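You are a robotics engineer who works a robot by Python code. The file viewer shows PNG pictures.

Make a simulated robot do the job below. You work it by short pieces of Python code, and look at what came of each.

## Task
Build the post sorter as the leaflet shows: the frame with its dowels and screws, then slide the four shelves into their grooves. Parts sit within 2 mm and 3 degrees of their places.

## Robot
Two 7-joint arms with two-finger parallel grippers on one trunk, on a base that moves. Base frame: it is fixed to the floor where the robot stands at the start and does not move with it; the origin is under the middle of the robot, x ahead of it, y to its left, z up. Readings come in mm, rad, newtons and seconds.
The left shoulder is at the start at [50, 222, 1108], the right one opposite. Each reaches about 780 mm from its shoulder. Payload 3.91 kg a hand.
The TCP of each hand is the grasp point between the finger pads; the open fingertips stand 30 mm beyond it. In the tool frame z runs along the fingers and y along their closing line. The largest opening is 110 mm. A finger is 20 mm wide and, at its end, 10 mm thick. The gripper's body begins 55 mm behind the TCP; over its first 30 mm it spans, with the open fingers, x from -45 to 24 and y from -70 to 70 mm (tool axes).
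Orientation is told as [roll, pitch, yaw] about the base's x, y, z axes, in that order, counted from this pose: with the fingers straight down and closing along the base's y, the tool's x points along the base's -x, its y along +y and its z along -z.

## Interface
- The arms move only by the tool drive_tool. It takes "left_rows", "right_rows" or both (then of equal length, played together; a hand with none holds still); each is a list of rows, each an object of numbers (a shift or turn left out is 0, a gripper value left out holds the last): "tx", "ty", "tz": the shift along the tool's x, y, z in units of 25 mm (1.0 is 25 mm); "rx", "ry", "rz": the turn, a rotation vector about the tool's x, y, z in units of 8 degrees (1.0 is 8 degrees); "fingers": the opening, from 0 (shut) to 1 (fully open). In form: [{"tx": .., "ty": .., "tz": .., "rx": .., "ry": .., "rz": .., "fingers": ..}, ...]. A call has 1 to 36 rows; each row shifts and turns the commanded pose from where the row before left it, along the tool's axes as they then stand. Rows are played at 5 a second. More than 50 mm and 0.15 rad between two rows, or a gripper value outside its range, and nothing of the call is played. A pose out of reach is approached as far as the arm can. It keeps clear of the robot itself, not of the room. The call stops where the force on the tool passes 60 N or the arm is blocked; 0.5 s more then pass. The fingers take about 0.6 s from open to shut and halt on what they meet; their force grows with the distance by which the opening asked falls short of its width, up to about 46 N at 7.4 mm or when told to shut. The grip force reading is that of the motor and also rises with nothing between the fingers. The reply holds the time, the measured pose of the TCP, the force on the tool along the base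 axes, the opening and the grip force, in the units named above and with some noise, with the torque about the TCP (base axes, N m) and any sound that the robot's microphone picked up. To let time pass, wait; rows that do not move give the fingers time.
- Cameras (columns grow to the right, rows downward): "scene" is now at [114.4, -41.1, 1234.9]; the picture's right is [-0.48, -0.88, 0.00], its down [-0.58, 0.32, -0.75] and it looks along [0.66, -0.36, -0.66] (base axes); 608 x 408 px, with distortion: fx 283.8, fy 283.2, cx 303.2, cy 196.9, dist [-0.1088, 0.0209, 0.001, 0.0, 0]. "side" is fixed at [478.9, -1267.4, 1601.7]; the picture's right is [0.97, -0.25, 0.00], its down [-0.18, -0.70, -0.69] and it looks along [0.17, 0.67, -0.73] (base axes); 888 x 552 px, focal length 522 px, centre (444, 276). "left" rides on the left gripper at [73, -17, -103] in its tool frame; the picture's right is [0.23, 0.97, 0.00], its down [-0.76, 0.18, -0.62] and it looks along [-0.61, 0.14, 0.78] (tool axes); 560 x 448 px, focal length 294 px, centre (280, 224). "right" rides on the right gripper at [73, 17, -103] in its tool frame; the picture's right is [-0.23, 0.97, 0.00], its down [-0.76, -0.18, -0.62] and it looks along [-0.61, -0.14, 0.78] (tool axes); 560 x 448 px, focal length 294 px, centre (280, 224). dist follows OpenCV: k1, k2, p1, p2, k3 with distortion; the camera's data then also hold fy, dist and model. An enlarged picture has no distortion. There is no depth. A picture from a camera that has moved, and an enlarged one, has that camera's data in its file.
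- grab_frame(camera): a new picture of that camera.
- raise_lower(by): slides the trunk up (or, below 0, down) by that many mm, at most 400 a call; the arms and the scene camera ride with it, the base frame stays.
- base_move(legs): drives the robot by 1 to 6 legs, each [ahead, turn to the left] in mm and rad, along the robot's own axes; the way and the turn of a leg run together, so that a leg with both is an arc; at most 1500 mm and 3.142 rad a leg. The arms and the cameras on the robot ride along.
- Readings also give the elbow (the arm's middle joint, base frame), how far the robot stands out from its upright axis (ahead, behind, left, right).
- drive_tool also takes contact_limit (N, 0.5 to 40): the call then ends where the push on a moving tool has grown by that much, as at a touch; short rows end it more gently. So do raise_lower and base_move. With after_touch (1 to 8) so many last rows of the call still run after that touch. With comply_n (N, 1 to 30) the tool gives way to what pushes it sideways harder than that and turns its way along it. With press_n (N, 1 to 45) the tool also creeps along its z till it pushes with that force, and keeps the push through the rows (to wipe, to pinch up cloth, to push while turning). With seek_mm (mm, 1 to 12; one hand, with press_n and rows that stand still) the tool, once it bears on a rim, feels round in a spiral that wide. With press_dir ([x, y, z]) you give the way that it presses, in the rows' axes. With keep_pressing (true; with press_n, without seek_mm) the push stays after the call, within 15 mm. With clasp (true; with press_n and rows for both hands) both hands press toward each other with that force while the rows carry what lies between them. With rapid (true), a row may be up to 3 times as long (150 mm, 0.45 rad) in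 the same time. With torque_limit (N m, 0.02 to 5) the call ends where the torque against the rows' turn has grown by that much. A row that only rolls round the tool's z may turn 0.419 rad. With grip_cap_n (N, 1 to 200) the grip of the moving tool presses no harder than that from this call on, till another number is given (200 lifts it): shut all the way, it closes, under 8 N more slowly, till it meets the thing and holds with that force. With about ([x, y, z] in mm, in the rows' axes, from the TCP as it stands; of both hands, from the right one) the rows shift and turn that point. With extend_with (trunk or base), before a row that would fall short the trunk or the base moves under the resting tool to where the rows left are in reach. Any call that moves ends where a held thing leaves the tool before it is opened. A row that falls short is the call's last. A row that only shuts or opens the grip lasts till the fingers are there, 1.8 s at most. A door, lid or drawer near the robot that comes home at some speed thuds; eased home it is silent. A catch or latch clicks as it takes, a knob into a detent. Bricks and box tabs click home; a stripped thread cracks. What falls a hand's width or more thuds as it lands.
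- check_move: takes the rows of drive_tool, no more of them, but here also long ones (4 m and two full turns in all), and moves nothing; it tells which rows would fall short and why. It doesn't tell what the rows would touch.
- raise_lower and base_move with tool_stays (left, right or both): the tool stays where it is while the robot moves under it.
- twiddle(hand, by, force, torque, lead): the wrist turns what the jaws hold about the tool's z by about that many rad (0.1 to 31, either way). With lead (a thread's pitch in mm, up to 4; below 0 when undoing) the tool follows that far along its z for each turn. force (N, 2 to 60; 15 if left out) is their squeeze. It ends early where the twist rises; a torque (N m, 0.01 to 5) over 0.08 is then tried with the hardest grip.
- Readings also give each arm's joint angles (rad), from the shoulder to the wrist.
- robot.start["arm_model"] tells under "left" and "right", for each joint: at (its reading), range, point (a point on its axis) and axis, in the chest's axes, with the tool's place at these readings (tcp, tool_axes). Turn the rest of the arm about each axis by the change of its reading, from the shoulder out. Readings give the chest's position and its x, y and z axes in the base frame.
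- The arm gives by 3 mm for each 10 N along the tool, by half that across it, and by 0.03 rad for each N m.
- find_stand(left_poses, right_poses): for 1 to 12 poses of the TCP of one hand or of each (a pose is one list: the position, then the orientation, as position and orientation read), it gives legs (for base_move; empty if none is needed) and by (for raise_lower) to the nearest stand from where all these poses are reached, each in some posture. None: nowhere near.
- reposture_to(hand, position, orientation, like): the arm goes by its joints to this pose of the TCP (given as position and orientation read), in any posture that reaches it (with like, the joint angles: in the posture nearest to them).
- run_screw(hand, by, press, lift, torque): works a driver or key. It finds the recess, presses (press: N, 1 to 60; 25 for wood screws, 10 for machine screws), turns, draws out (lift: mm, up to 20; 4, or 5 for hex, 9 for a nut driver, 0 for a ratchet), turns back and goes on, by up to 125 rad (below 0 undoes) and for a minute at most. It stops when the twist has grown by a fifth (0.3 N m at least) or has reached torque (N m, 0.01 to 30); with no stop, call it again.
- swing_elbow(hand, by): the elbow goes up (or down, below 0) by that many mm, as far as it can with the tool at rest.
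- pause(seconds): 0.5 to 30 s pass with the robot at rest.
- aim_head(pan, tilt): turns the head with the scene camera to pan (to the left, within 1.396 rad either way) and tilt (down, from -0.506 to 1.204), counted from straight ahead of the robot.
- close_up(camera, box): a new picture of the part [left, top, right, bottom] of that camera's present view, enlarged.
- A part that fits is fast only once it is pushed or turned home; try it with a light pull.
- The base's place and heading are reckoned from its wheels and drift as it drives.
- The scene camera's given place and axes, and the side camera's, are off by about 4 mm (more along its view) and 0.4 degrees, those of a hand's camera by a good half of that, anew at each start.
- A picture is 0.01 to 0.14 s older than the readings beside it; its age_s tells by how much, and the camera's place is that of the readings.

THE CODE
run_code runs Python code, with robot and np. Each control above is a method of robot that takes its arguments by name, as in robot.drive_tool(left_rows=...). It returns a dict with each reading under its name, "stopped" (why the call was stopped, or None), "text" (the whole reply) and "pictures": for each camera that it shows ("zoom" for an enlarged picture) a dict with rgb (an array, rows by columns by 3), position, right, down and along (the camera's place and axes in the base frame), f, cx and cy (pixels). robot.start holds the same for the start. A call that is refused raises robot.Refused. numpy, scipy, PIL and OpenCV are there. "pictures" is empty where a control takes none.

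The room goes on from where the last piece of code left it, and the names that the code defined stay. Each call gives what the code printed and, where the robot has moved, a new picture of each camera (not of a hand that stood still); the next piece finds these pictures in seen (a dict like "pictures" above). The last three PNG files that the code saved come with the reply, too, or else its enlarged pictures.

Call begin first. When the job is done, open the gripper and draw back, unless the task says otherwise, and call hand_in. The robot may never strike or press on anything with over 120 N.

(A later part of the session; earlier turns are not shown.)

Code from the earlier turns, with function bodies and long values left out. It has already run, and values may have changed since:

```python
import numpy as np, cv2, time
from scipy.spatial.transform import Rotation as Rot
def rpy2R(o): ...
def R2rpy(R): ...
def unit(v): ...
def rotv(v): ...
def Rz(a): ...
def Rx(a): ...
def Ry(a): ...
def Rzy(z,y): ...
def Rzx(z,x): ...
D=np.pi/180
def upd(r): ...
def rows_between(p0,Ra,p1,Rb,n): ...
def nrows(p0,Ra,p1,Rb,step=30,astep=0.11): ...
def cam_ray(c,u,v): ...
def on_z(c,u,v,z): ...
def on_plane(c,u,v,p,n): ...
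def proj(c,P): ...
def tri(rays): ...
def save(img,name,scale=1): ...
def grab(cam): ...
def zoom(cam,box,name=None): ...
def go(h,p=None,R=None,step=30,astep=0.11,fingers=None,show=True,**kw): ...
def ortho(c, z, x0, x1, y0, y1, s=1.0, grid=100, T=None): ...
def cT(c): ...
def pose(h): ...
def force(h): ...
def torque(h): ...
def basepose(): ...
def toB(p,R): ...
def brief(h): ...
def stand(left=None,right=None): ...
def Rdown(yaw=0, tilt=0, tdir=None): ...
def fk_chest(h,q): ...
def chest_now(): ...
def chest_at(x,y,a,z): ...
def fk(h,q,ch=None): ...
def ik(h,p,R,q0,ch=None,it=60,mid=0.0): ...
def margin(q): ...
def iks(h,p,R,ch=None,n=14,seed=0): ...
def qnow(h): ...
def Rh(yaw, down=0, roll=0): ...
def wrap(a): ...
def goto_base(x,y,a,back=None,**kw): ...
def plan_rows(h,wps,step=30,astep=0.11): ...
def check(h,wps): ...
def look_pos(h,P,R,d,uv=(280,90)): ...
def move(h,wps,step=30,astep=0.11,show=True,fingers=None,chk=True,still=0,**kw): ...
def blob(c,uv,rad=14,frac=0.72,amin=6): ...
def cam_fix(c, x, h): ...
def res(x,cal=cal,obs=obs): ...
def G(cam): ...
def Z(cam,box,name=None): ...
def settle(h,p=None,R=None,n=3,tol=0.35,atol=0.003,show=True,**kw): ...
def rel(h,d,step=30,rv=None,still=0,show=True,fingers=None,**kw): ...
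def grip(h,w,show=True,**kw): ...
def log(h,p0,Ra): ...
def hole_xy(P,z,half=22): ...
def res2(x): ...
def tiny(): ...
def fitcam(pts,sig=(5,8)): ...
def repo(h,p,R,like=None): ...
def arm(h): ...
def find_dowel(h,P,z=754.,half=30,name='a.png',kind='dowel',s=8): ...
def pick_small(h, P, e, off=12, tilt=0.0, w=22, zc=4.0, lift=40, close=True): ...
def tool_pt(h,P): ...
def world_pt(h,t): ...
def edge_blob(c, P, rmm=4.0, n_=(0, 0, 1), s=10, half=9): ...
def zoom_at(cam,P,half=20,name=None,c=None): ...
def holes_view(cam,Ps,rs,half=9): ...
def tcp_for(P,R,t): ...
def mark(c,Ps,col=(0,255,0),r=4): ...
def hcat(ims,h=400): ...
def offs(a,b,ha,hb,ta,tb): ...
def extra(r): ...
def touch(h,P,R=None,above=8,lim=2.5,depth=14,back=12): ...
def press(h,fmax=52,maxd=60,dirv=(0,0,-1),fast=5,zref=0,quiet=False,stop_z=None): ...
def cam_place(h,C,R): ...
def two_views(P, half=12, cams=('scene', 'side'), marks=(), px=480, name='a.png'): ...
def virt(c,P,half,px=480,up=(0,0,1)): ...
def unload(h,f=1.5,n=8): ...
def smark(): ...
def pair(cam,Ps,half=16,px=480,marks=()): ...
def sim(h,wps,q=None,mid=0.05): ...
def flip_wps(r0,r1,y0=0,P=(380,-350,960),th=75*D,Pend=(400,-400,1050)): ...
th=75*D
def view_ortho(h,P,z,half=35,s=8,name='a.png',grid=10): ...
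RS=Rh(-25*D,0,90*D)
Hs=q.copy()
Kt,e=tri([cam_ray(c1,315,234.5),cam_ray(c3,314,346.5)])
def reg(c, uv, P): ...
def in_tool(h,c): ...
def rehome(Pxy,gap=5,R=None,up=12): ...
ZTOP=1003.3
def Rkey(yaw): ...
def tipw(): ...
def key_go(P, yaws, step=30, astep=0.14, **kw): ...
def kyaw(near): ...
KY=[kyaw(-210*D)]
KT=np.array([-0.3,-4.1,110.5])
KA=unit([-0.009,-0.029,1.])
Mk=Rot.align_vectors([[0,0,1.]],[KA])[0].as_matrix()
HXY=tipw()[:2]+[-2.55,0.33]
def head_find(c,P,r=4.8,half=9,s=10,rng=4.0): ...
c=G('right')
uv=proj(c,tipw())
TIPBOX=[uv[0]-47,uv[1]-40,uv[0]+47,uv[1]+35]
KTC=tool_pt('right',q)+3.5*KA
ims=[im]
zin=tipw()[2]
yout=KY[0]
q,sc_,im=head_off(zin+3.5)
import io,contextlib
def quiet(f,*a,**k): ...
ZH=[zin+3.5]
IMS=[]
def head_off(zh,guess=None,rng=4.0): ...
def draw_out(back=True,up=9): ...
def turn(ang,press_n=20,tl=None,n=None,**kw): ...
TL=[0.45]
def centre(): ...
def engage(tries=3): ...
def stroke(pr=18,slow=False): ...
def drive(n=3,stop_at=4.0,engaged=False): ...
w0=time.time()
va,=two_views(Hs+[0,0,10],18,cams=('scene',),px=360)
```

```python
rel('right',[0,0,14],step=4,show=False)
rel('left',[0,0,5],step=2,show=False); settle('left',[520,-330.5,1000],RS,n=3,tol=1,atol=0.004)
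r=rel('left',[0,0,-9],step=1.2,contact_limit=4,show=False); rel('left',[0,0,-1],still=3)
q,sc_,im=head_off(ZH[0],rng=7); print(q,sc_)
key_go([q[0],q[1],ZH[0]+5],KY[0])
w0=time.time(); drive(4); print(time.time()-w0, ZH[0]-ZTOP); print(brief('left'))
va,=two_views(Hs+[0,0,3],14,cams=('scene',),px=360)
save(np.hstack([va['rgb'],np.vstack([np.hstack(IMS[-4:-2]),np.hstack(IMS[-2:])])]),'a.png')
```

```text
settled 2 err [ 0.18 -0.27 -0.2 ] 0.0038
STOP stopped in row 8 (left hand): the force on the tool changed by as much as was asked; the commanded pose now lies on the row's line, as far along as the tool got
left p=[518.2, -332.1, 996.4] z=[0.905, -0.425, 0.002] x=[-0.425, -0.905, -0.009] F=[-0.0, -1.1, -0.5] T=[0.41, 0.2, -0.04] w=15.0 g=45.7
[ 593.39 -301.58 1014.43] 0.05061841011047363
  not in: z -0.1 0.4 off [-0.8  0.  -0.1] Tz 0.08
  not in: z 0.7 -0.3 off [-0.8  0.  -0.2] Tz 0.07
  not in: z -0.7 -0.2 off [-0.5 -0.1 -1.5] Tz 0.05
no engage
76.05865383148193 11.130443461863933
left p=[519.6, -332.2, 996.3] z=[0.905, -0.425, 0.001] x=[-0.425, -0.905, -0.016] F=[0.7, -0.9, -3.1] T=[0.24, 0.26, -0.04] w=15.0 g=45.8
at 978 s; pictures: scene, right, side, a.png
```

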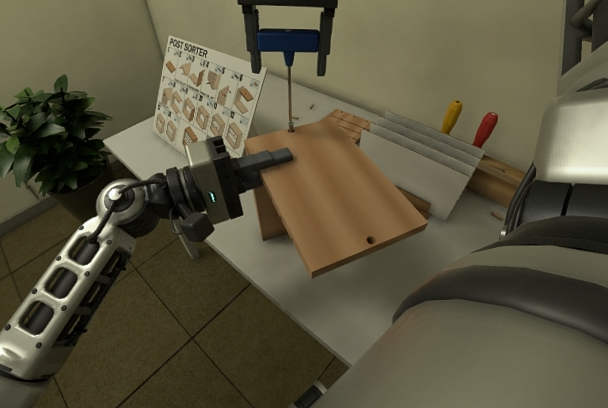

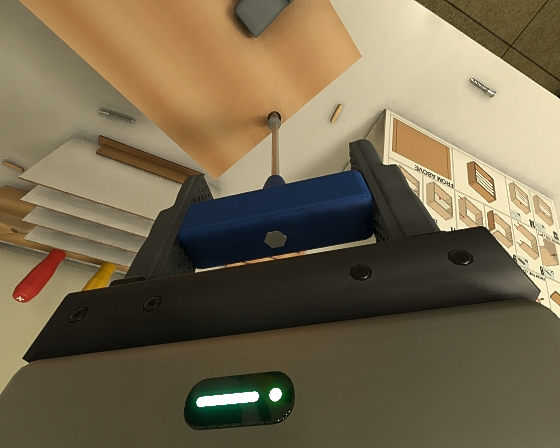

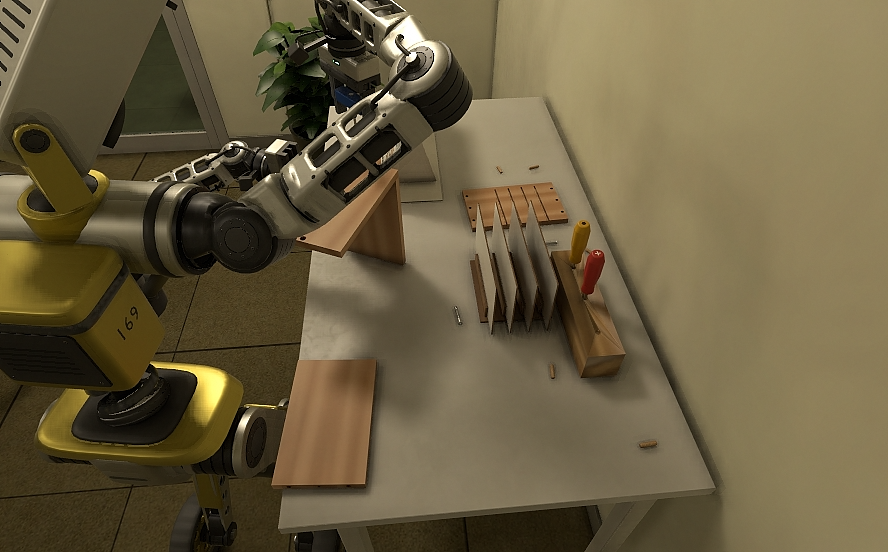

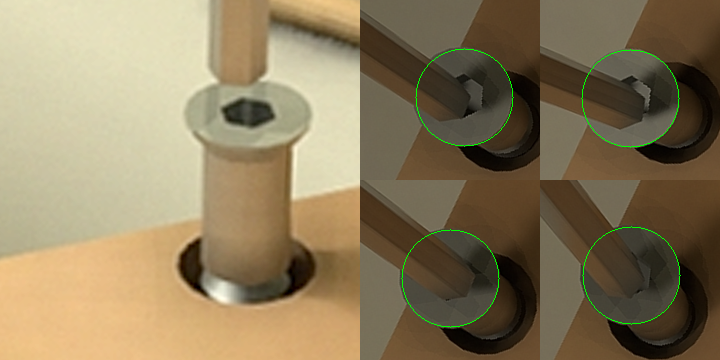

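```python
rel('right',[0,0,15],step=4,show=False,still=1)
def tip_view(name='a.png',half=6):
    c=Z('right',TIPBOX); ct=in_tool('right',c); v=virt(ct,KTC,half,480,up=(0,0,-1)); 
    save(mark(v,[KTC]),name); return v
v=tip_view()
```

```text
at 979 s; pictures: scene, right, side, a.png
```

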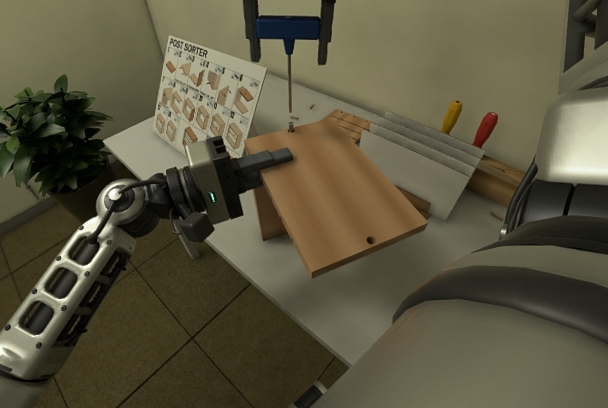

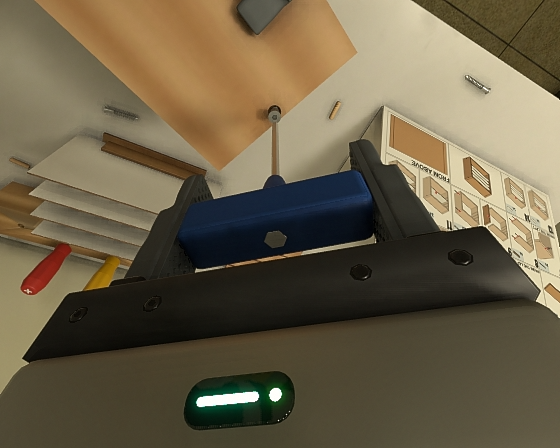

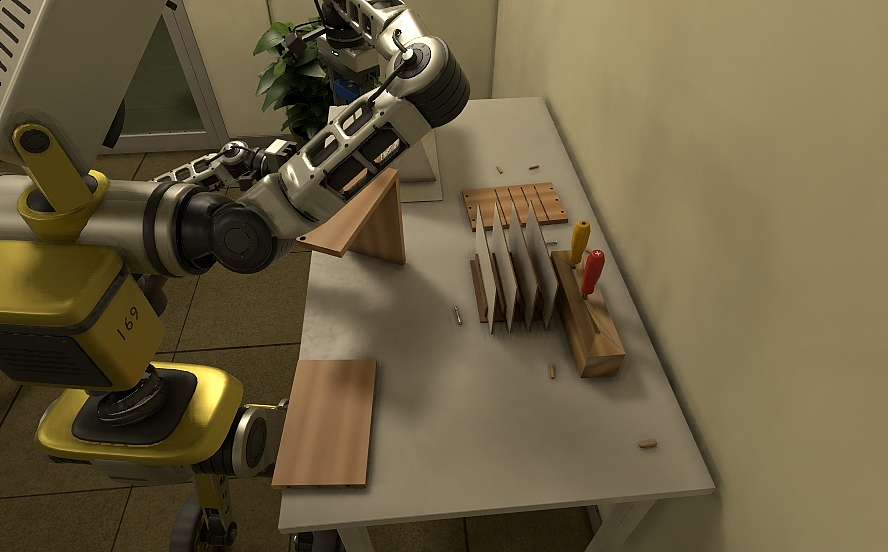

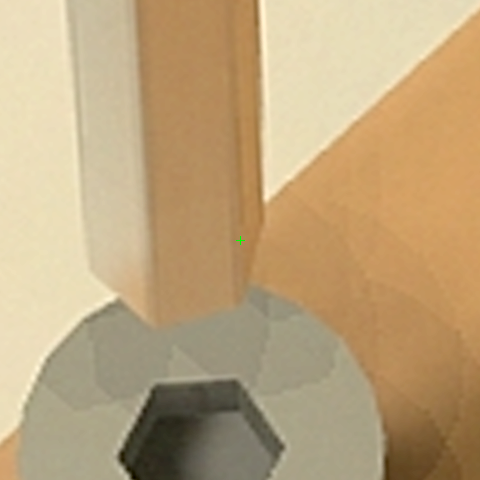

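```python
TC=np.array([177.,243.])
SEG=[((67,0),(88,268)),((88,268),(160,328)),((160,328),(243,303)),((243,303),(266,218)),((266,218),(259,0)),((137,0),(153,320)),((232,0),(243,300))]
def tip_find(c=None,rng=110):
    global KTC,KT,KA,Mk
    c=Z('right',TIPBOX) if c is None else c
    v=virt(in_tool('right',c),KTC,9,720,up=(0,0,-1)); f=cv2.GaussianBlur(v['rgb'].astype(np.float32),(0,0),2.5)
    ch=[np.log(f.sum(2)+60),2*(f[...,0]-f[...,2])/(f[...,0]+f[...,2]+10)]; gs=[np.gradient(x) for x in ch]
    sc=np.zeros((2*rng+1,2*rng+1))
    for k,(a,b) in enumerate(SEG):
        a=np.array(a,float)-TC+360;b=np.array(b,float)-TC+360; n=unit([b[1]-a[1],a[0]-b[0]]); t=np.array([-n[1],n[0]])
        m=sum(np.clip(np.abs(gx*n[0]+gy*n[1])-1.5*np.abs(gx*t[0]+gy*t[1]),0,0.006) for gy,gx in gs)
        for s_ in np.linspace(0.08,0.92,16):
            x,y=np.round(a+(b-a)*s_).astype(int); 
            if y-rng<0: continue
            sc+=m[y-rng:y+rng+1,x-rng:x+rng+1]*(0.5 if k>4 else 1)
    k=np.unravel_index(sc.argmax(),sc.shape); uv=np.array([k[1]-rng+360.,k[0]-rng+360.])
    im=v['rgb'].copy()
    for a,b in SEG[:5]: cv2.line(im,tuple(int(x) for x in np.array(a)-TC+uv),tuple(int(x) for x in np.array(b)-TC+uv),(0,255,0),3)
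    KTC=on_z(v,*uv,KTC[2]); KT=KTC.copy(); KA=unit(KT-np.array([1.0,-0.3,-21])); Mk=Rot.align_vectors([[0,0,1.]],[KA])[0].as_matrix()
    return cv2.resize(im,(180,180),interpolation=cv2.INTER_AREA),float(sc.max())
TIMS=[]
def draw_out(back=True,up=11):
    turn(-3*D,press_n=0)
    for i in range(8):
        if force('right')[2]<3: break
        quiet(rel,'right',[0,0,2.5],step=2.5,still=1)
    zin=tipw()[2]; ZH[0]=zin+3.5; yout=KY[0]
    quiet(rel,'right',[0,0,up],step=2,still=1)
    if back:
        im,s_=tip_find(); TIMS.append(im); print('   tip',KTC[:2],round(s_,2))
        q,sc,im=head_off(ZH[0],rng=5.0); q7=qnow('right')[6]; n=np.floor((q7+2.85)/(60*D))
        key_go([q[0],q[1],zin+9],yout+n*60*D)
im,s_=tip_find(); TIMS.append(im); print(KTC,s_)
q,sc_,im=head_off(ZH[0],rng=7); key_go([q[0],q[1],ZH[0]+5],KY[0]+60*D)
w0=time.time(); drive(4); print(time.time()-w0, ZH[0]-ZTOP); print(brief('left'))
def show_screw():
    va,=two_views(Hs+[0,0,3],14,cams=('scene',),px=360)
    pad=lambda L:[np.zeros((180,180,3),np.uint8)]*(3-len(L[-3:]))+L[-3:]
    save(np.hstack([va['rgb'],np.vstack([np.hstack(pad(IMS)),np.hstack(pad(TIMS))])]),'a.png')
show_screw()
```

```text
[ -1.68  -1.08 110.52] 0.8880680770304757
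stroke 277 tip [ 593.  -304.     5.2] Tz 0.76 0.78 F [-0.9 -4.  15.7] q7 2.47
   tip [-0.4  -3.26] 0.86
  not in: z -0.3 -0.3 off [ 0.6 -0.5  0.3] Tz 0.09
stroke 215 tip [ 595.2 -302.7    3.4] Tz 0.82 0.92 F [-0.8 -3.1 15.5] q7 2.46
   tip [ 1.06 -2.46] 1.01
  not in: z -0.4 0.1 off [0.3 0.6 0.5] Tz 0.06
  not in: z -0.9 -1.1 off [-0.7  1.2 -0.1] Tz 0.01
  not in: z -0.3 -1.0 off [-0.5  0.3 -0. ] Tz 0.06
no engage
202.83819341659546 6.937706162779023
left p=[520.2, -332.9, 995.8] z=[0.905, -0.426, 0.001] x=[-0.426, -0.905, -0.021] F=[0.7, -1.2, -3.0] T=[0.23, 0.2, -0.05] w=15.0 g=46.1
at 1077 s; pictures: scene, right, side, a.png
```

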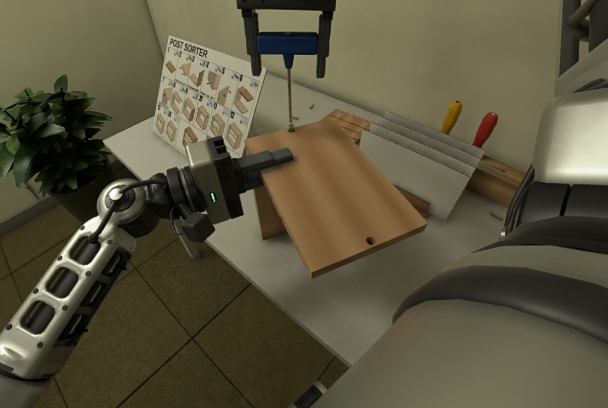

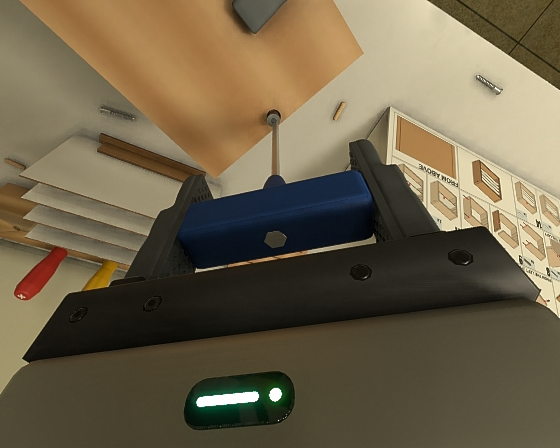

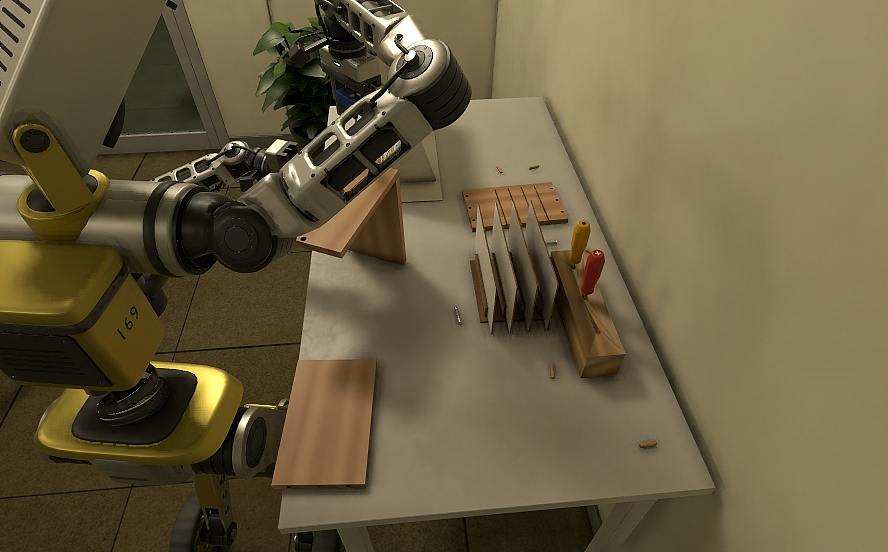

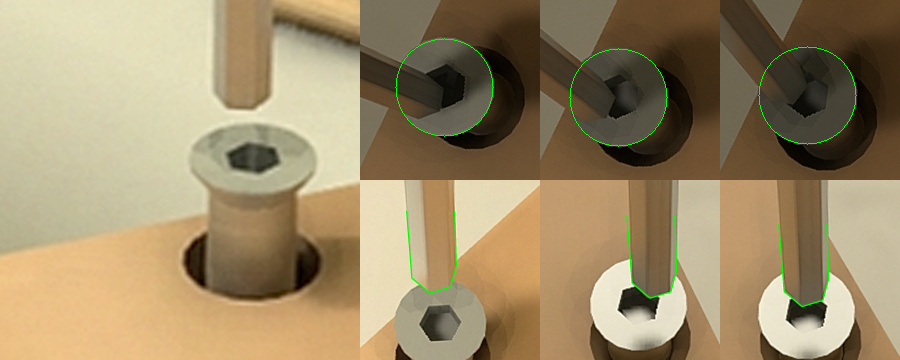

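```python
def reset_key(n60=None,high=34):
    T=tipw(); quiet(rel,'right',[0,0,ZH[0]+12-T[2]],step=4) if T[2]<ZH[0]+10 else None
    q7=qnow('right')[6]; n=np.floor((q7+2.85)/(60*D)) if n60 is None else n60
    key_go([*HXY,ZH[0]+high],KY[0]+n*60*D); quiet(rel,'right',[0,0,0])
    im,s_=tip_find(rng=130); TIMS.append(im); print('   tip',KTC[:2],round(s_,2),end=' ')
    key_go([*HXY,ZH[0]+6],KY[0])
def centre():
    global HXY
    for it in range(5):
        q,sc,im=head_off(ZH[0],guess=None,rng=5.0); T=world_pt('right',KTC); off=q-T; off[2]=ZH[0]+2.0-T[2]
        if sc<0.012: print('weak head',sc); IMS.append(im); return None
        HXY=q[:2].copy()
        if (np.hypot(*off[:2])<0.6+0.15*it and abs(off[2])<1.8) or it==4: break
        quiet(rel,'right',off*(0.8 if it else 1),step=3,still=1)
    return off
def engage(tries=3):
    for k in range(tries):
        if centre() is None: return False
        r=quiet(rel,'right',[0,0,-8],step=1.5,contact_limit=3); lg=[]
        for j in range(4):
            z=tipw()[2]-ZH[0]; q,sc,im=head_off(ZH[0]); off=q-world_pt('right',KTC); lg.append((round(float(z),1),np.round(off[:2],1).tolist()))
            if z<-1.6 or np.hypot(*off[:2])<0.45 or j==3: break
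            dz=-0.8 if force('right')[2]<2 else 0.0
            quiet(rel,'right',[off[0]*1.1,off[1]*1.1,dz],step=1,still=1)
        IMS.append(im)
        r=turn(40*D,press_n=10,n=8,tl=TL[0]+0.8)
        if torque('right')[2]<0.2 and not r['stopped']: r=turn(30*D,press_n=14,n=6,tl=TL[0]+0.35-min(torque('right')[2],0))
        if r['stopped']: print('  stop in engage',extra(r))
        if torque('right')[2]>0.2 or r['stopped']: print('in',lg); return True
        print('  not in',lg,round(tipw()[2]-ZH[0],1),'Tz',torque('right')[2])
        reset_key()
    return False
def draw_out(back=True):
    turn(-3*D,press_n=0)
    for i in range(8):
        if force('right')[2]<3: break
        quiet(rel,'right',[0,0,3.0],step=3,still=1)
    ZH[0]=tipw()[2]+3.5
    quiet(rel,'right',[0,0,14],step=3)
    if back: reset_key()
HXY=head_off(ZH[0],rng=6)[0][:2]; reset_key()
w0=time.time(); drive(2); print(time.time()-w0, ZH[0]-ZTOP); print(brief('left'))
show_screw()
```

```text
tip [-1.06 -2.97] 1.04 in [(-2.1, [-1.2, 0.4])]
stroke 278 tip [ 594.8 -303.5   -0.3] Tz 0.88 0.94 F [ 0.7 -2.2 16.2] q7 2.46
   tip [-1.14 -2.32] 1.11 in [(-1.0, [-0.6, 1.7]), (-0.5, [0.4, 2.7]), (-1.5, [-1.6, -2.2]), (-1.9, [-1.3, -0.5])]
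stroke 260 tip [ 593.4 -303.9   -0.8] Tz 0.98 1.0 F [ 2.5 -4.8 16.1] q7 2.42
   tip [-1.74 -1.04] 1.12 134.04224681854248 1.8889889924568024
left p=[519.8, -331.2, 995.1] z=[0.904, -0.427, 0.002] x=[-0.426, -0.904, -0.036] F=[0.3, -0.0, -5.3] T=[0.25, 0.26, 0.0] w=15.0 g=46.0
at 1138 s; pictures: scene, right, side, a.png
```

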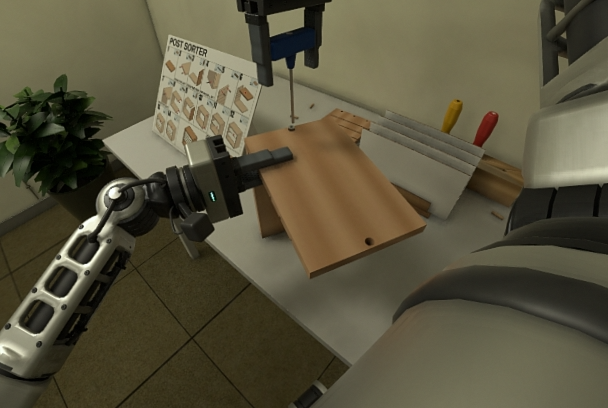

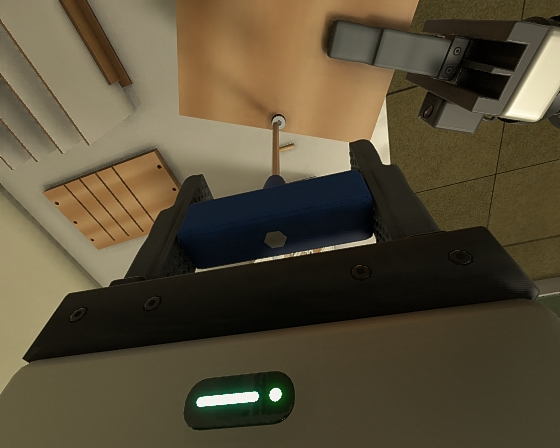

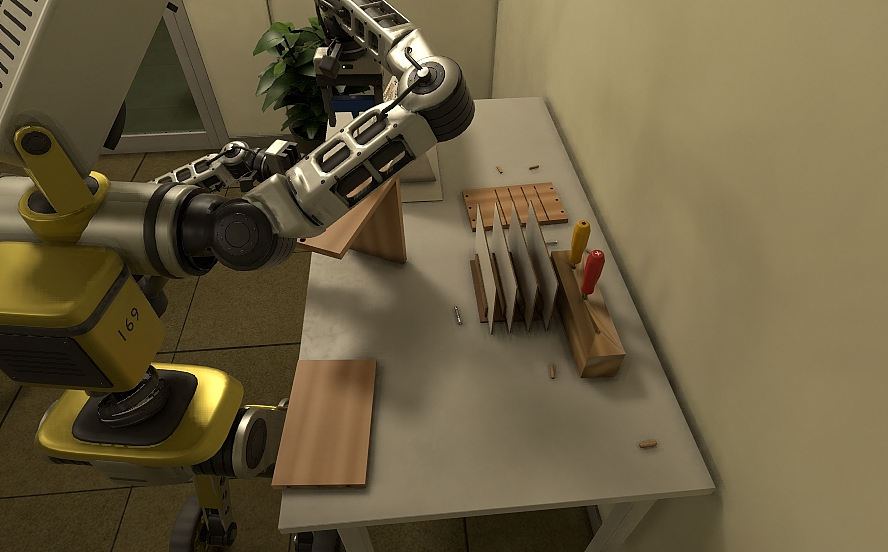

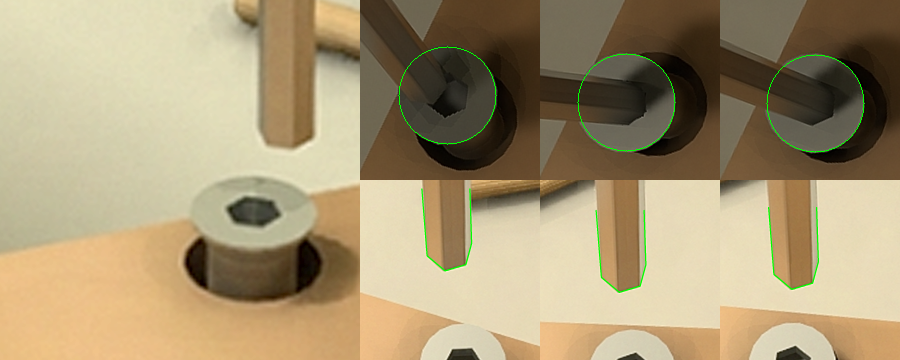

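```python
def relevel():
    rel('right',[0,0,14],step=4,show=False)
    rel('left',[0,0,5],step=2,show=False); settle('left',[520,-330.5,1000],RS,n=3,tol=1,atol=0.004,show=False)
    r=quiet(rel,'left',[0,0,-9],step=1.2,contact_limit=4); rel('left',[0,0,-1],still=3)
def engage(tries=3):
    for k in range(tries):
        if centre() is None: return False
        r=quiet(rel,'right',[0,0,-8],step=1.5,contact_limit=3); lg=[]
        for j in range(3):
            z=tipw()[2]-ZH[0]; q,sc,im=head_off(ZH[0]); off=q-world_pt('right',KTC); lg.append((round(float(z),1),np.round(off[:2],1).tolist()))
            if z<-1.4 or np.hypot(*off[:2])<0.6 or j==2: break
            dz=-0.8 if force('right')[2]<2 else 0.0
            quiet(rel,'right',[off[0]*0.6,off[1]*0.6,dz],step=1,still=1)
        IMS.append(im)
        r=turn(40*D,press_n=10,n=10,tl=TL[0]+0.4)
        if torque('right')[2]<0.2 and not r['stopped']: r=turn(30*D,press_n=14,n=8,tl=TL[0]+0.35-min(torque('right')[2],0))
        if r['stopped']: print('  stop in engage',extra(r))
        if torque('right')[2]>0.2 or r['stopped']: print('in',lg); return True
        print('  not in',lg,round(tipw()[2]-ZH[0],1),'Tz',torque('right')[2])
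        reset_key()
    return False
relevel(); HXY=head_off(ZH[0],rng=6)[0][:2]; key_go([*HXY,ZH[0]+6],KY[0])
w0=time.time(); done=drive(2,stop_at=0.5); print(done,time.time()-w0, ZH[0]-ZTOP); print(brief('left')); print(brief('right'))
show_screw()
```

```text
left p=[521.3, -332.0, 996.9] z=[0.904, -0.428, 0.001] x=[-0.428, -0.904, -0.004] F=[0.2, -1.4, -0.2] T=[0.19, 0.19, -0.01] w=15.0 g=45.8
  not in [(0.2, [0.7, 0.3]), (0.2, [0.8, 0.6]), (-0.3, [0.6, -0.8])] -0.4 Tz 0.04
   tip [ 0.61 -0.95] 1.07 in [(-1.6, [-0.4, 2.0])]
stroke 227 tip [ 594.7 -304.8   -4.3] Tz 1.04 1.05 F [ 0.4 -3.5 16.3] q7 2.46
   tip [-0.16 -1.07] 1.06 in [(-0.8, [-1.5, -1.9]), (0.4, [-0.2, -3.2]), (0.5, [0.6, -0.1])]
stroke 260 tip [ 594.2 -304.8   -6.4] Tz 1.12 1.18 F [ 1.2 -3.7 15.9] q7 2.41
   tip [ 0.17 -0.09] 1.03 False 189.57486820220947 -2.7151909880022913
left p=[519.7, -331.1, 995.8] z=[0.904, -0.428, 0.002] x=[-0.428, -0.903, -0.017] F=[0.6, 0.3, -4.6] T=[0.28, 0.29, -0.01] w=15.0 g=46.5
right p=[595.2, -301.2, 1116.3] z=[-0.002, -0.004, -1.0] x=[-0.084, -0.996, 0.004] F=[-0.4, 0.1, -1.0] T=[-0.04, -0.01, -0.03] w=75.2 g=45.4
at 1227 s; pictures: scene, right, side, a.png
```

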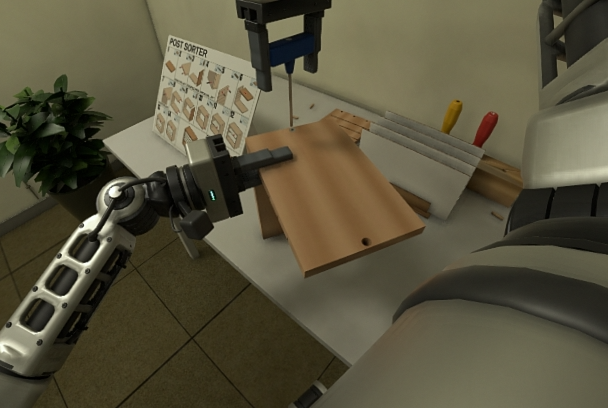

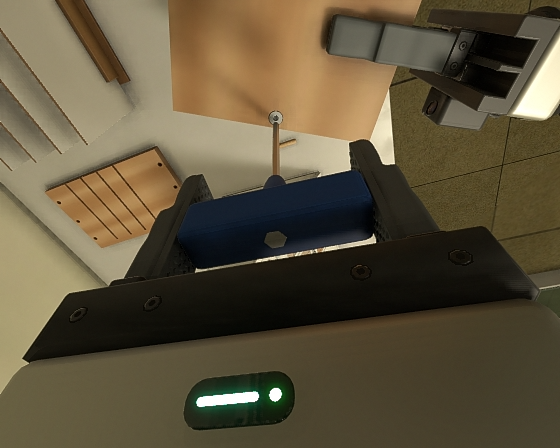

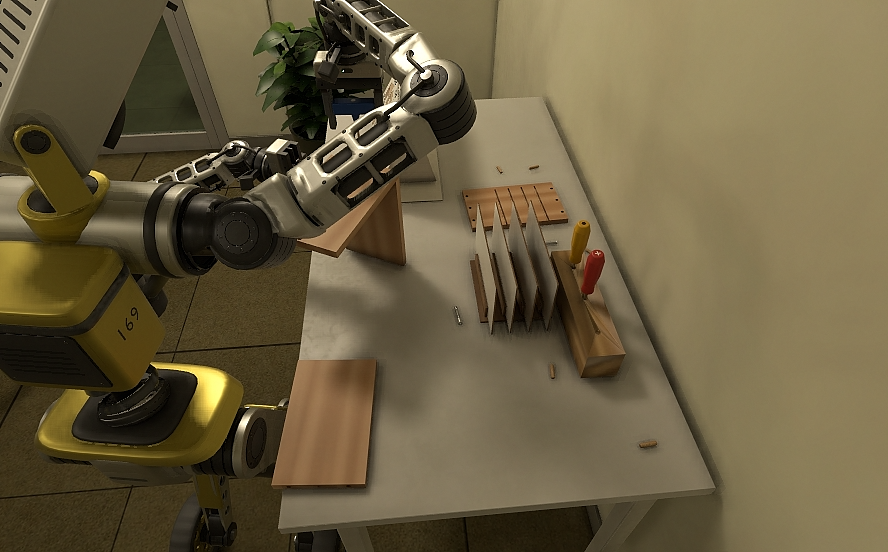

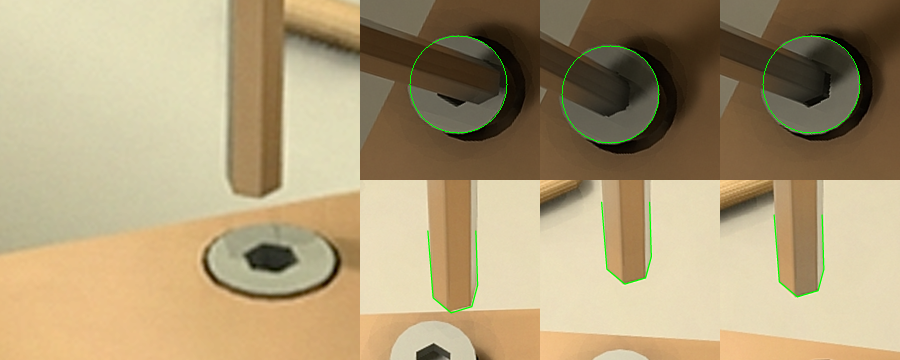

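```python
def snug(base,rise=0.4,step=12,n=16):
    lg=[]
    for i in range(n):
        tn=torque('right')[2]
        if tn>base+rise-0.03: break
        r=turn(step*D,press_n=18,n=6,tl=max(0.15,base+rise-tn+0.05)); lg.append((round(np.degrees(KY[0])),round(float(torque('right')[2]),2)))
        if extra(r): print(extra(r))
        if r['stopped'] or qnow('right')[6]>2.7: break
    print('snug',lg)
TL[0]=1.15
ok=engage(); print(ok,torque('right'),round(np.degrees(KY[0])))
if ok and torque('right')[2]>0.9: snug(1.15)
print(brief('left')); show_screw()
```

```text
in [(-3.3, [2.2, -0.5])]
True [-0.34 -0.26  1.15] 48
['stopped in row 3 (right hand): the torque grew by the amount asked; the commanded pose is now the measured one']
snug [(36, 1.2), (24, 1.45), (21, 0.07)]
left p=[517.7, -330.2, 996.0] z=[0.89, -0.455, 0.002] x=[-0.455, -0.89, -0.018] F=[-0.6, -0.2, -5.1] T=[0.2, 0.25, -0.08] w=15.0 g=46.2
at 1239 s; pictures: scene, right, side, a.png
```

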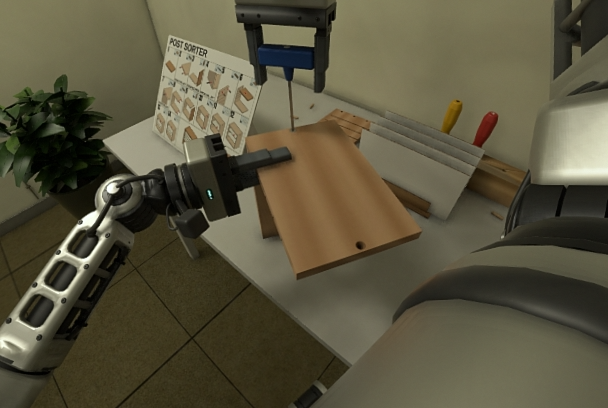

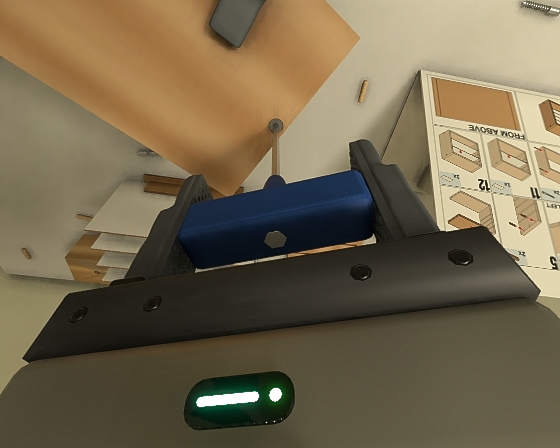

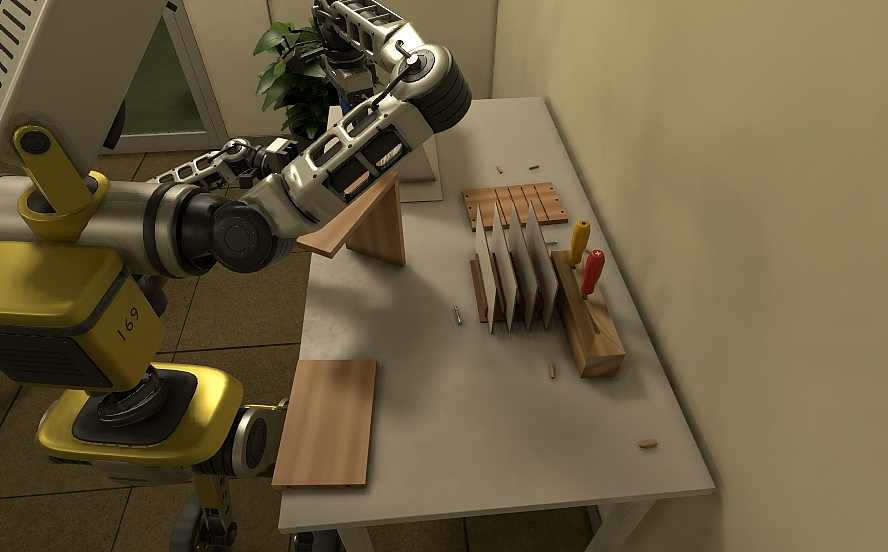

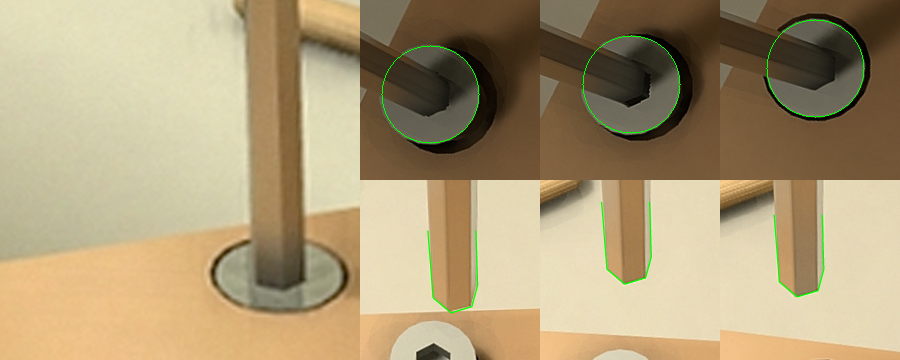

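```python
rel('right',[0,0,40],step=4)
im,s_=tip_find(); print(KTC,s_)
va,=two_views(Hs+[0,0,0],14,cams=('scene',),px=360,name='b.png')
move('right',[([640,-340,1150],Rkey(-50*D)),([850,-520,1110],Rkey(-170*D)),([1000,-625,1060],Rkey(-270*D))]); KY[0]=kyaw(-270*D); arm('right')
key_go([1015,-617.5,850],-270*D); rel('right',[0,0,0],show=False)
c=zoom_at('right',[1015,-617.5,817],15); q,rr,sc_,im=edge_blob(c,[1015,-617.5,817],4.0,half=12); print(q,rr,sc_); save(im,'a.png',1.5)
```

```text
right p=[593.3, -303.5, 1146.9] z=[0.01, -0.01, -1.0] x=[-0.933, -0.36, -0.006] F=[-0.2, 0.1, -0.2] T=[0.01, -0.02, -0.02] w=75.2 g=45.1
[ -1.69  -0.85 110.52] 0.8793971508606266
right p=[1001.4, -623.6, 1058.6] z=[-0.012, -0.023, -1.0] x=[0.004, -1.0, 0.023] F=[0.2, 0.6, -1.3] T=[-0.02, -0.03, -0.01] w=75.2 g=45.2
right q [ 0.36  2.05 -0.88  0.91 -0.95  1.52  1.99] elbow [ 736. -723. 1257.]
[1013.9 -618.3  817. ] 4.4 0.04144672
at 1254 s; pictures: scene, right, side, b.png, a.png
```

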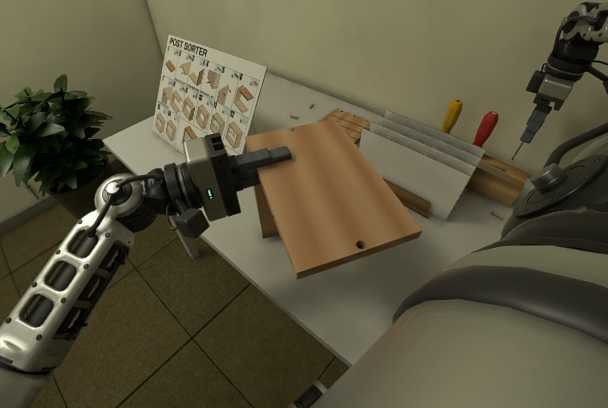

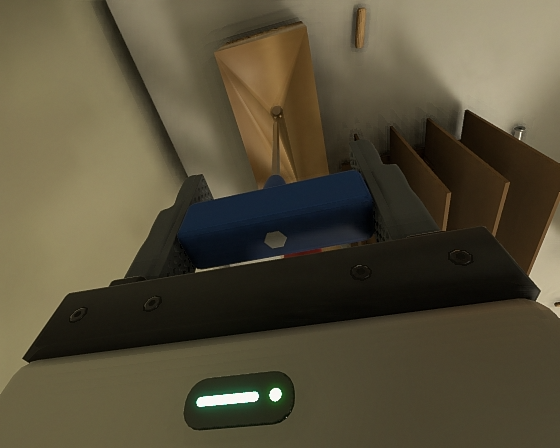

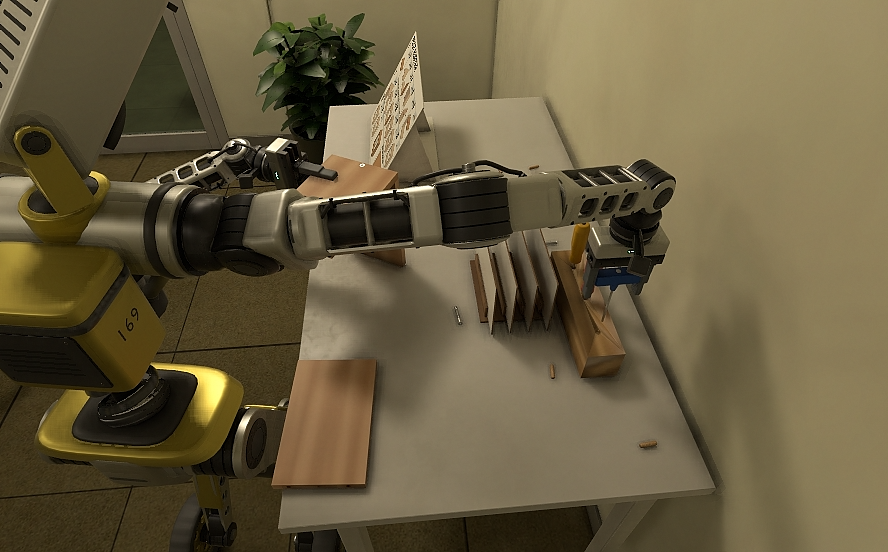

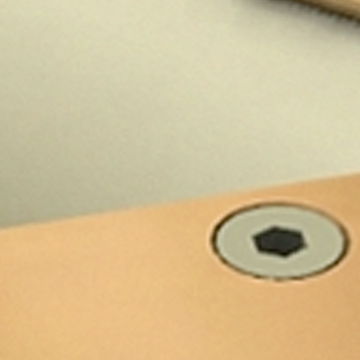

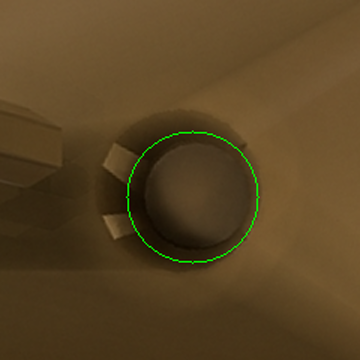

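```python
def key_back(xy):
    key_go([*xy,826],-270*D); settle('right',tcp_for([*xy,823],Rkey(-270*D),KT),Rkey(-270*D),tol=0.8,n=3,atol=0.006)
    r=rel('right',[0,0,-78],step=3,contact_limit=3); print(tipw())
    return tipw()[2]<757
if key_back([1014.3,-617.3]):
    grip('right',100); rel('right',[0,0,110],step=15)
    c=zoom_at('right',Kt,50,'a.png')
```

```text
settled 2 err [ 0.95 -1.01  0.03] 0.0028
STOP stopped in row 26 (right hand): the force on the tool changed by as much as was asked; the commanded pose now lies on the row's line, as far along as the tool got
right p=[1015.5, -615.8, 861.2] z=[-0.003, -0.02, -1.0] x=[-0.003, -1.0, 0.02] F=[-0.3, -0.7, 1.5] T=[0.01, 0.0, 0.0] w=75.2 g=45.8
[1016.03 -616.33  750.67]
right p=[1013.9, -615.1, 861.2] z=[-0.004, -0.02, -1.0] x=[-0.003, -1.0, 0.02] F=[-0.2, -0.0, -0.1] T=[-0.01, 0.02, -0.02] w=100.2 g=0.1
right p=[1015.7, -616.3, 969.5] z=[-0.003, -0.02, -1.0] x=[-0.001, -1.0, 0.02] F=[-0.9, -0.8, 0.1] T=[-0.01, 0.01, 0.0] w=100.2 g=0.0
at 1265 s; pictures: scene, right, side, a.png
```

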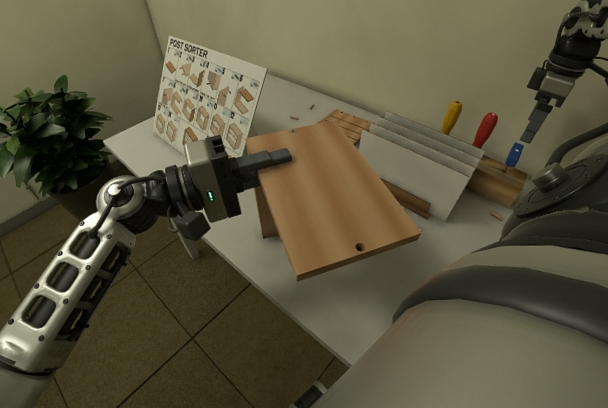

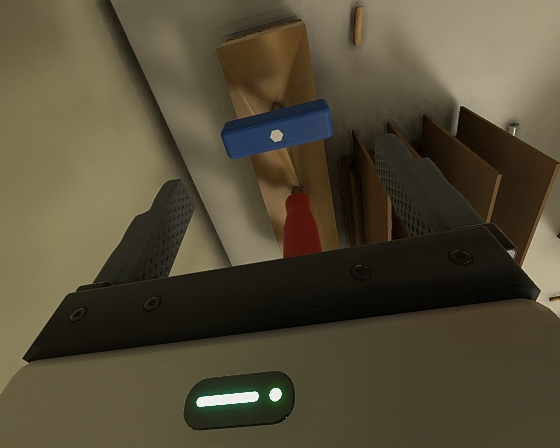

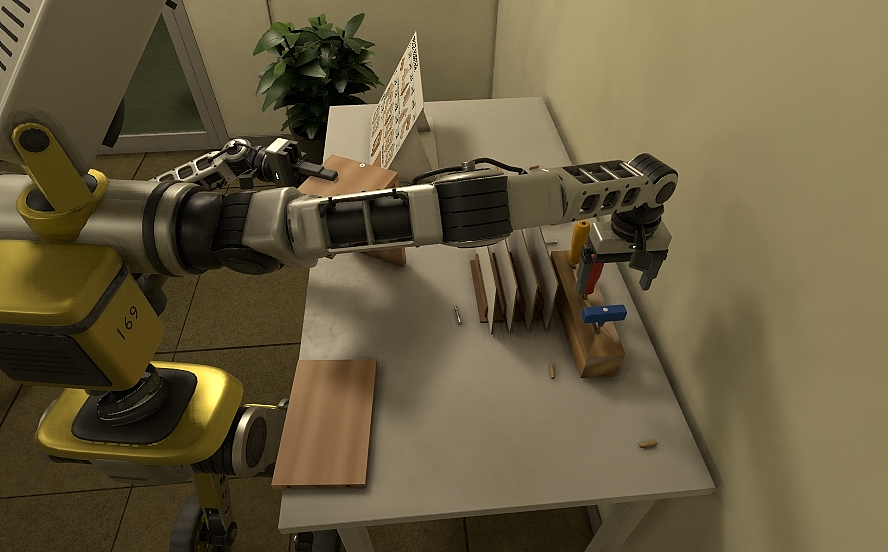

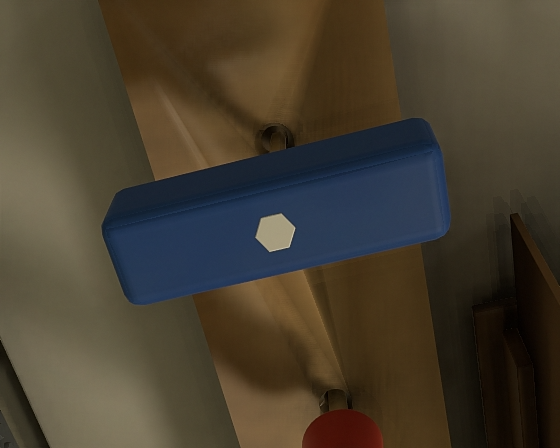

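```python
move('right',[([930,-660,1040],Rdown(-180*D)),([800,-680,1040],Rdown(-90*D)),([780,-640,1040],Rdown(-20*D))],show=False); arm('right')
c=G('scene'); A=on_z(c,297,273.5,1003.3); Bq=on_z(c,420.5,232,1003.3); Cq=on_z(c,335,119,1003.3); print(A,Bq,Cq)
ya=np.arctan2(*(Bq-A)[[1,0]]); yb=np.arctan2(*(Cq-Bq)[[1,0]])-np.pi/2; yh=np.arctan2(*pose('left')[1][[1,0],2]); print(np.degrees([ya,yb,yh]))
print('corners in tool',tool_pt('left',A),tool_pt('left',Bq),tool_pt('left',Cq))
rel('left',[0,0,45],step=6,show=False); move('left',[([430,-300,1050],Rh(0,0,90*D))],step=15,astep=0.06)
r=goto_base(210,-762,86*D,back=True); print(brief('left')); arm('left'); print(brief('right'))
```

```text
right q [ 1.38  2.44 -1.18  2.13 -1.31  1.71 -1.66] elbow [ 641. -887. 1188.]
[ 415.61 -474.6  1003.3 ] [ 537.03 -544.74 1003.3 ] [ 663.52 -341.21 1003.3 ]
[-30.02 -31.86 -27.15]
corners in tool [175.17 -12.66 -25.26] [182.19 -12.55 114.79] [-56.54  -5.82 134.48]
left p=[430.3, -300.0, 1049.0] z=[1.0, -0.007, 0.003] x=[-0.007, -1.0, 0.009] F=[0.3, -0.1, -7.6] T=[-0.04, 0.42, -0.02] w=15.0 g=46.1
legs [[0.0, -0.147], [-110.583, 0.0], [0.0, 0.252]]
stopped None base [ 213.43 -761.47    1.49]
left p=[360.3, -388.8, 1048.8] z=[0.995, 0.101, -0.001] x=[0.101, -0.995, 0.011] F=[0.5, 0.9, -7.6] T=[-0.07, 0.38, -0.02] w=15.0 g=46.2
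left q [ 0.98  0.47 -1.25  2.   -2.    0.23 -1.6 ] elbow [-106. -457.  992.]
right p=[740.8, -691.8, 1042.3] z=[0.002, -0.003, -1.0] x=[-0.969, 0.247, -0.003] F=[-0.2, -0.5, 0.5] T=[-0.01, 0.03, -0.02] w=100.2 g=0.0
at 1282 s; pictures: scene, right, left, side
```

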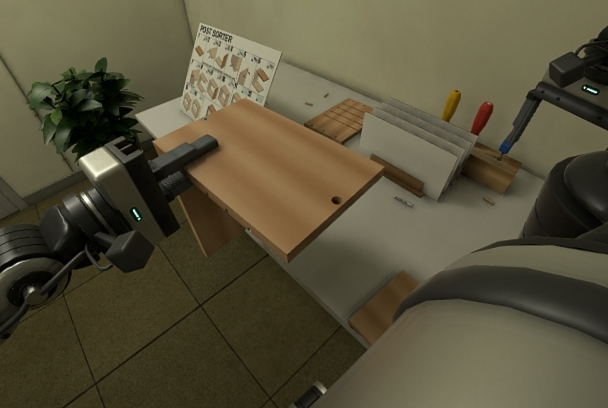

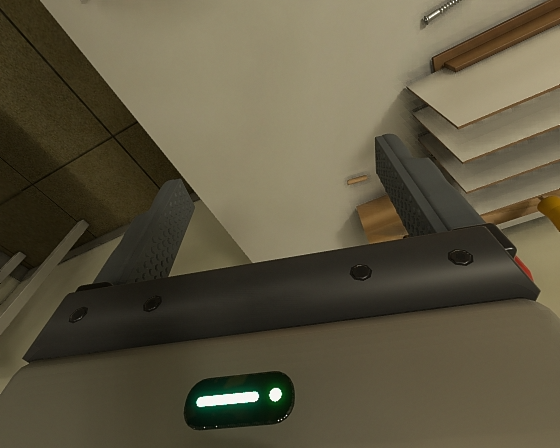

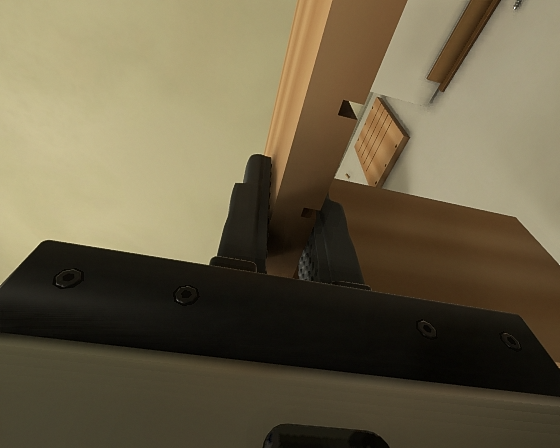

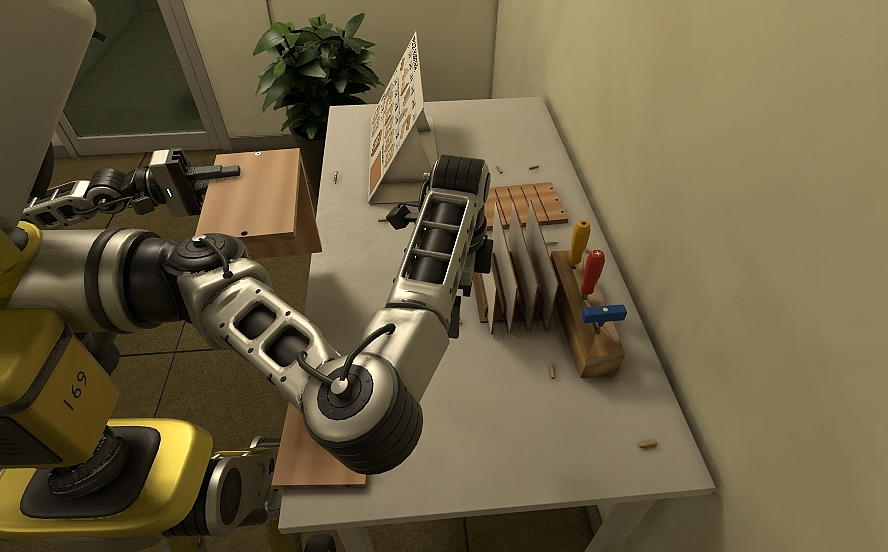

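```python
P=np.array([430,-335,992.]); Rg=Rh(-3.7*D,0,-90*D); pg=np.array([413,-402,757.5])
wp=[([450,-370,1050],Rh(0,0,90*D)),([440,-350,1050],Rh(0,50*D,90*D)),(P,Rh(0,th,90*D)),(P,Rh(0,th,0)),(P,Rh(0,th,-90*D)),([440,-370,950],Rh(0,40*D,-90*D)),([425,-395,880],Rh(0,5*D,-90*D)),(pg+[0,0,25],Rg)]
print(check('left',wp+[(pg,Rg),(pg-70*Rg[:,2],Rg)])['text'])
move('left',wp,step=14,astep=0.06,still=2); arm('left')
```

```text
every row is in reach
left p=[411.8, -402.6, 781.1] z=[0.998, -0.069, -0.001] x=[0.069, 0.998, 0.005] F=[-0.6, 0.1, -7.0] T=[0.04, 0.43, -0.01] w=15.0 g=45.7
left q [ 1.09 -0.   -2.26  1.07 -2.09 -0.82  1.78] elbow [  26. -437.  990.]
at 1309 s; pictures: scene, left, side
```

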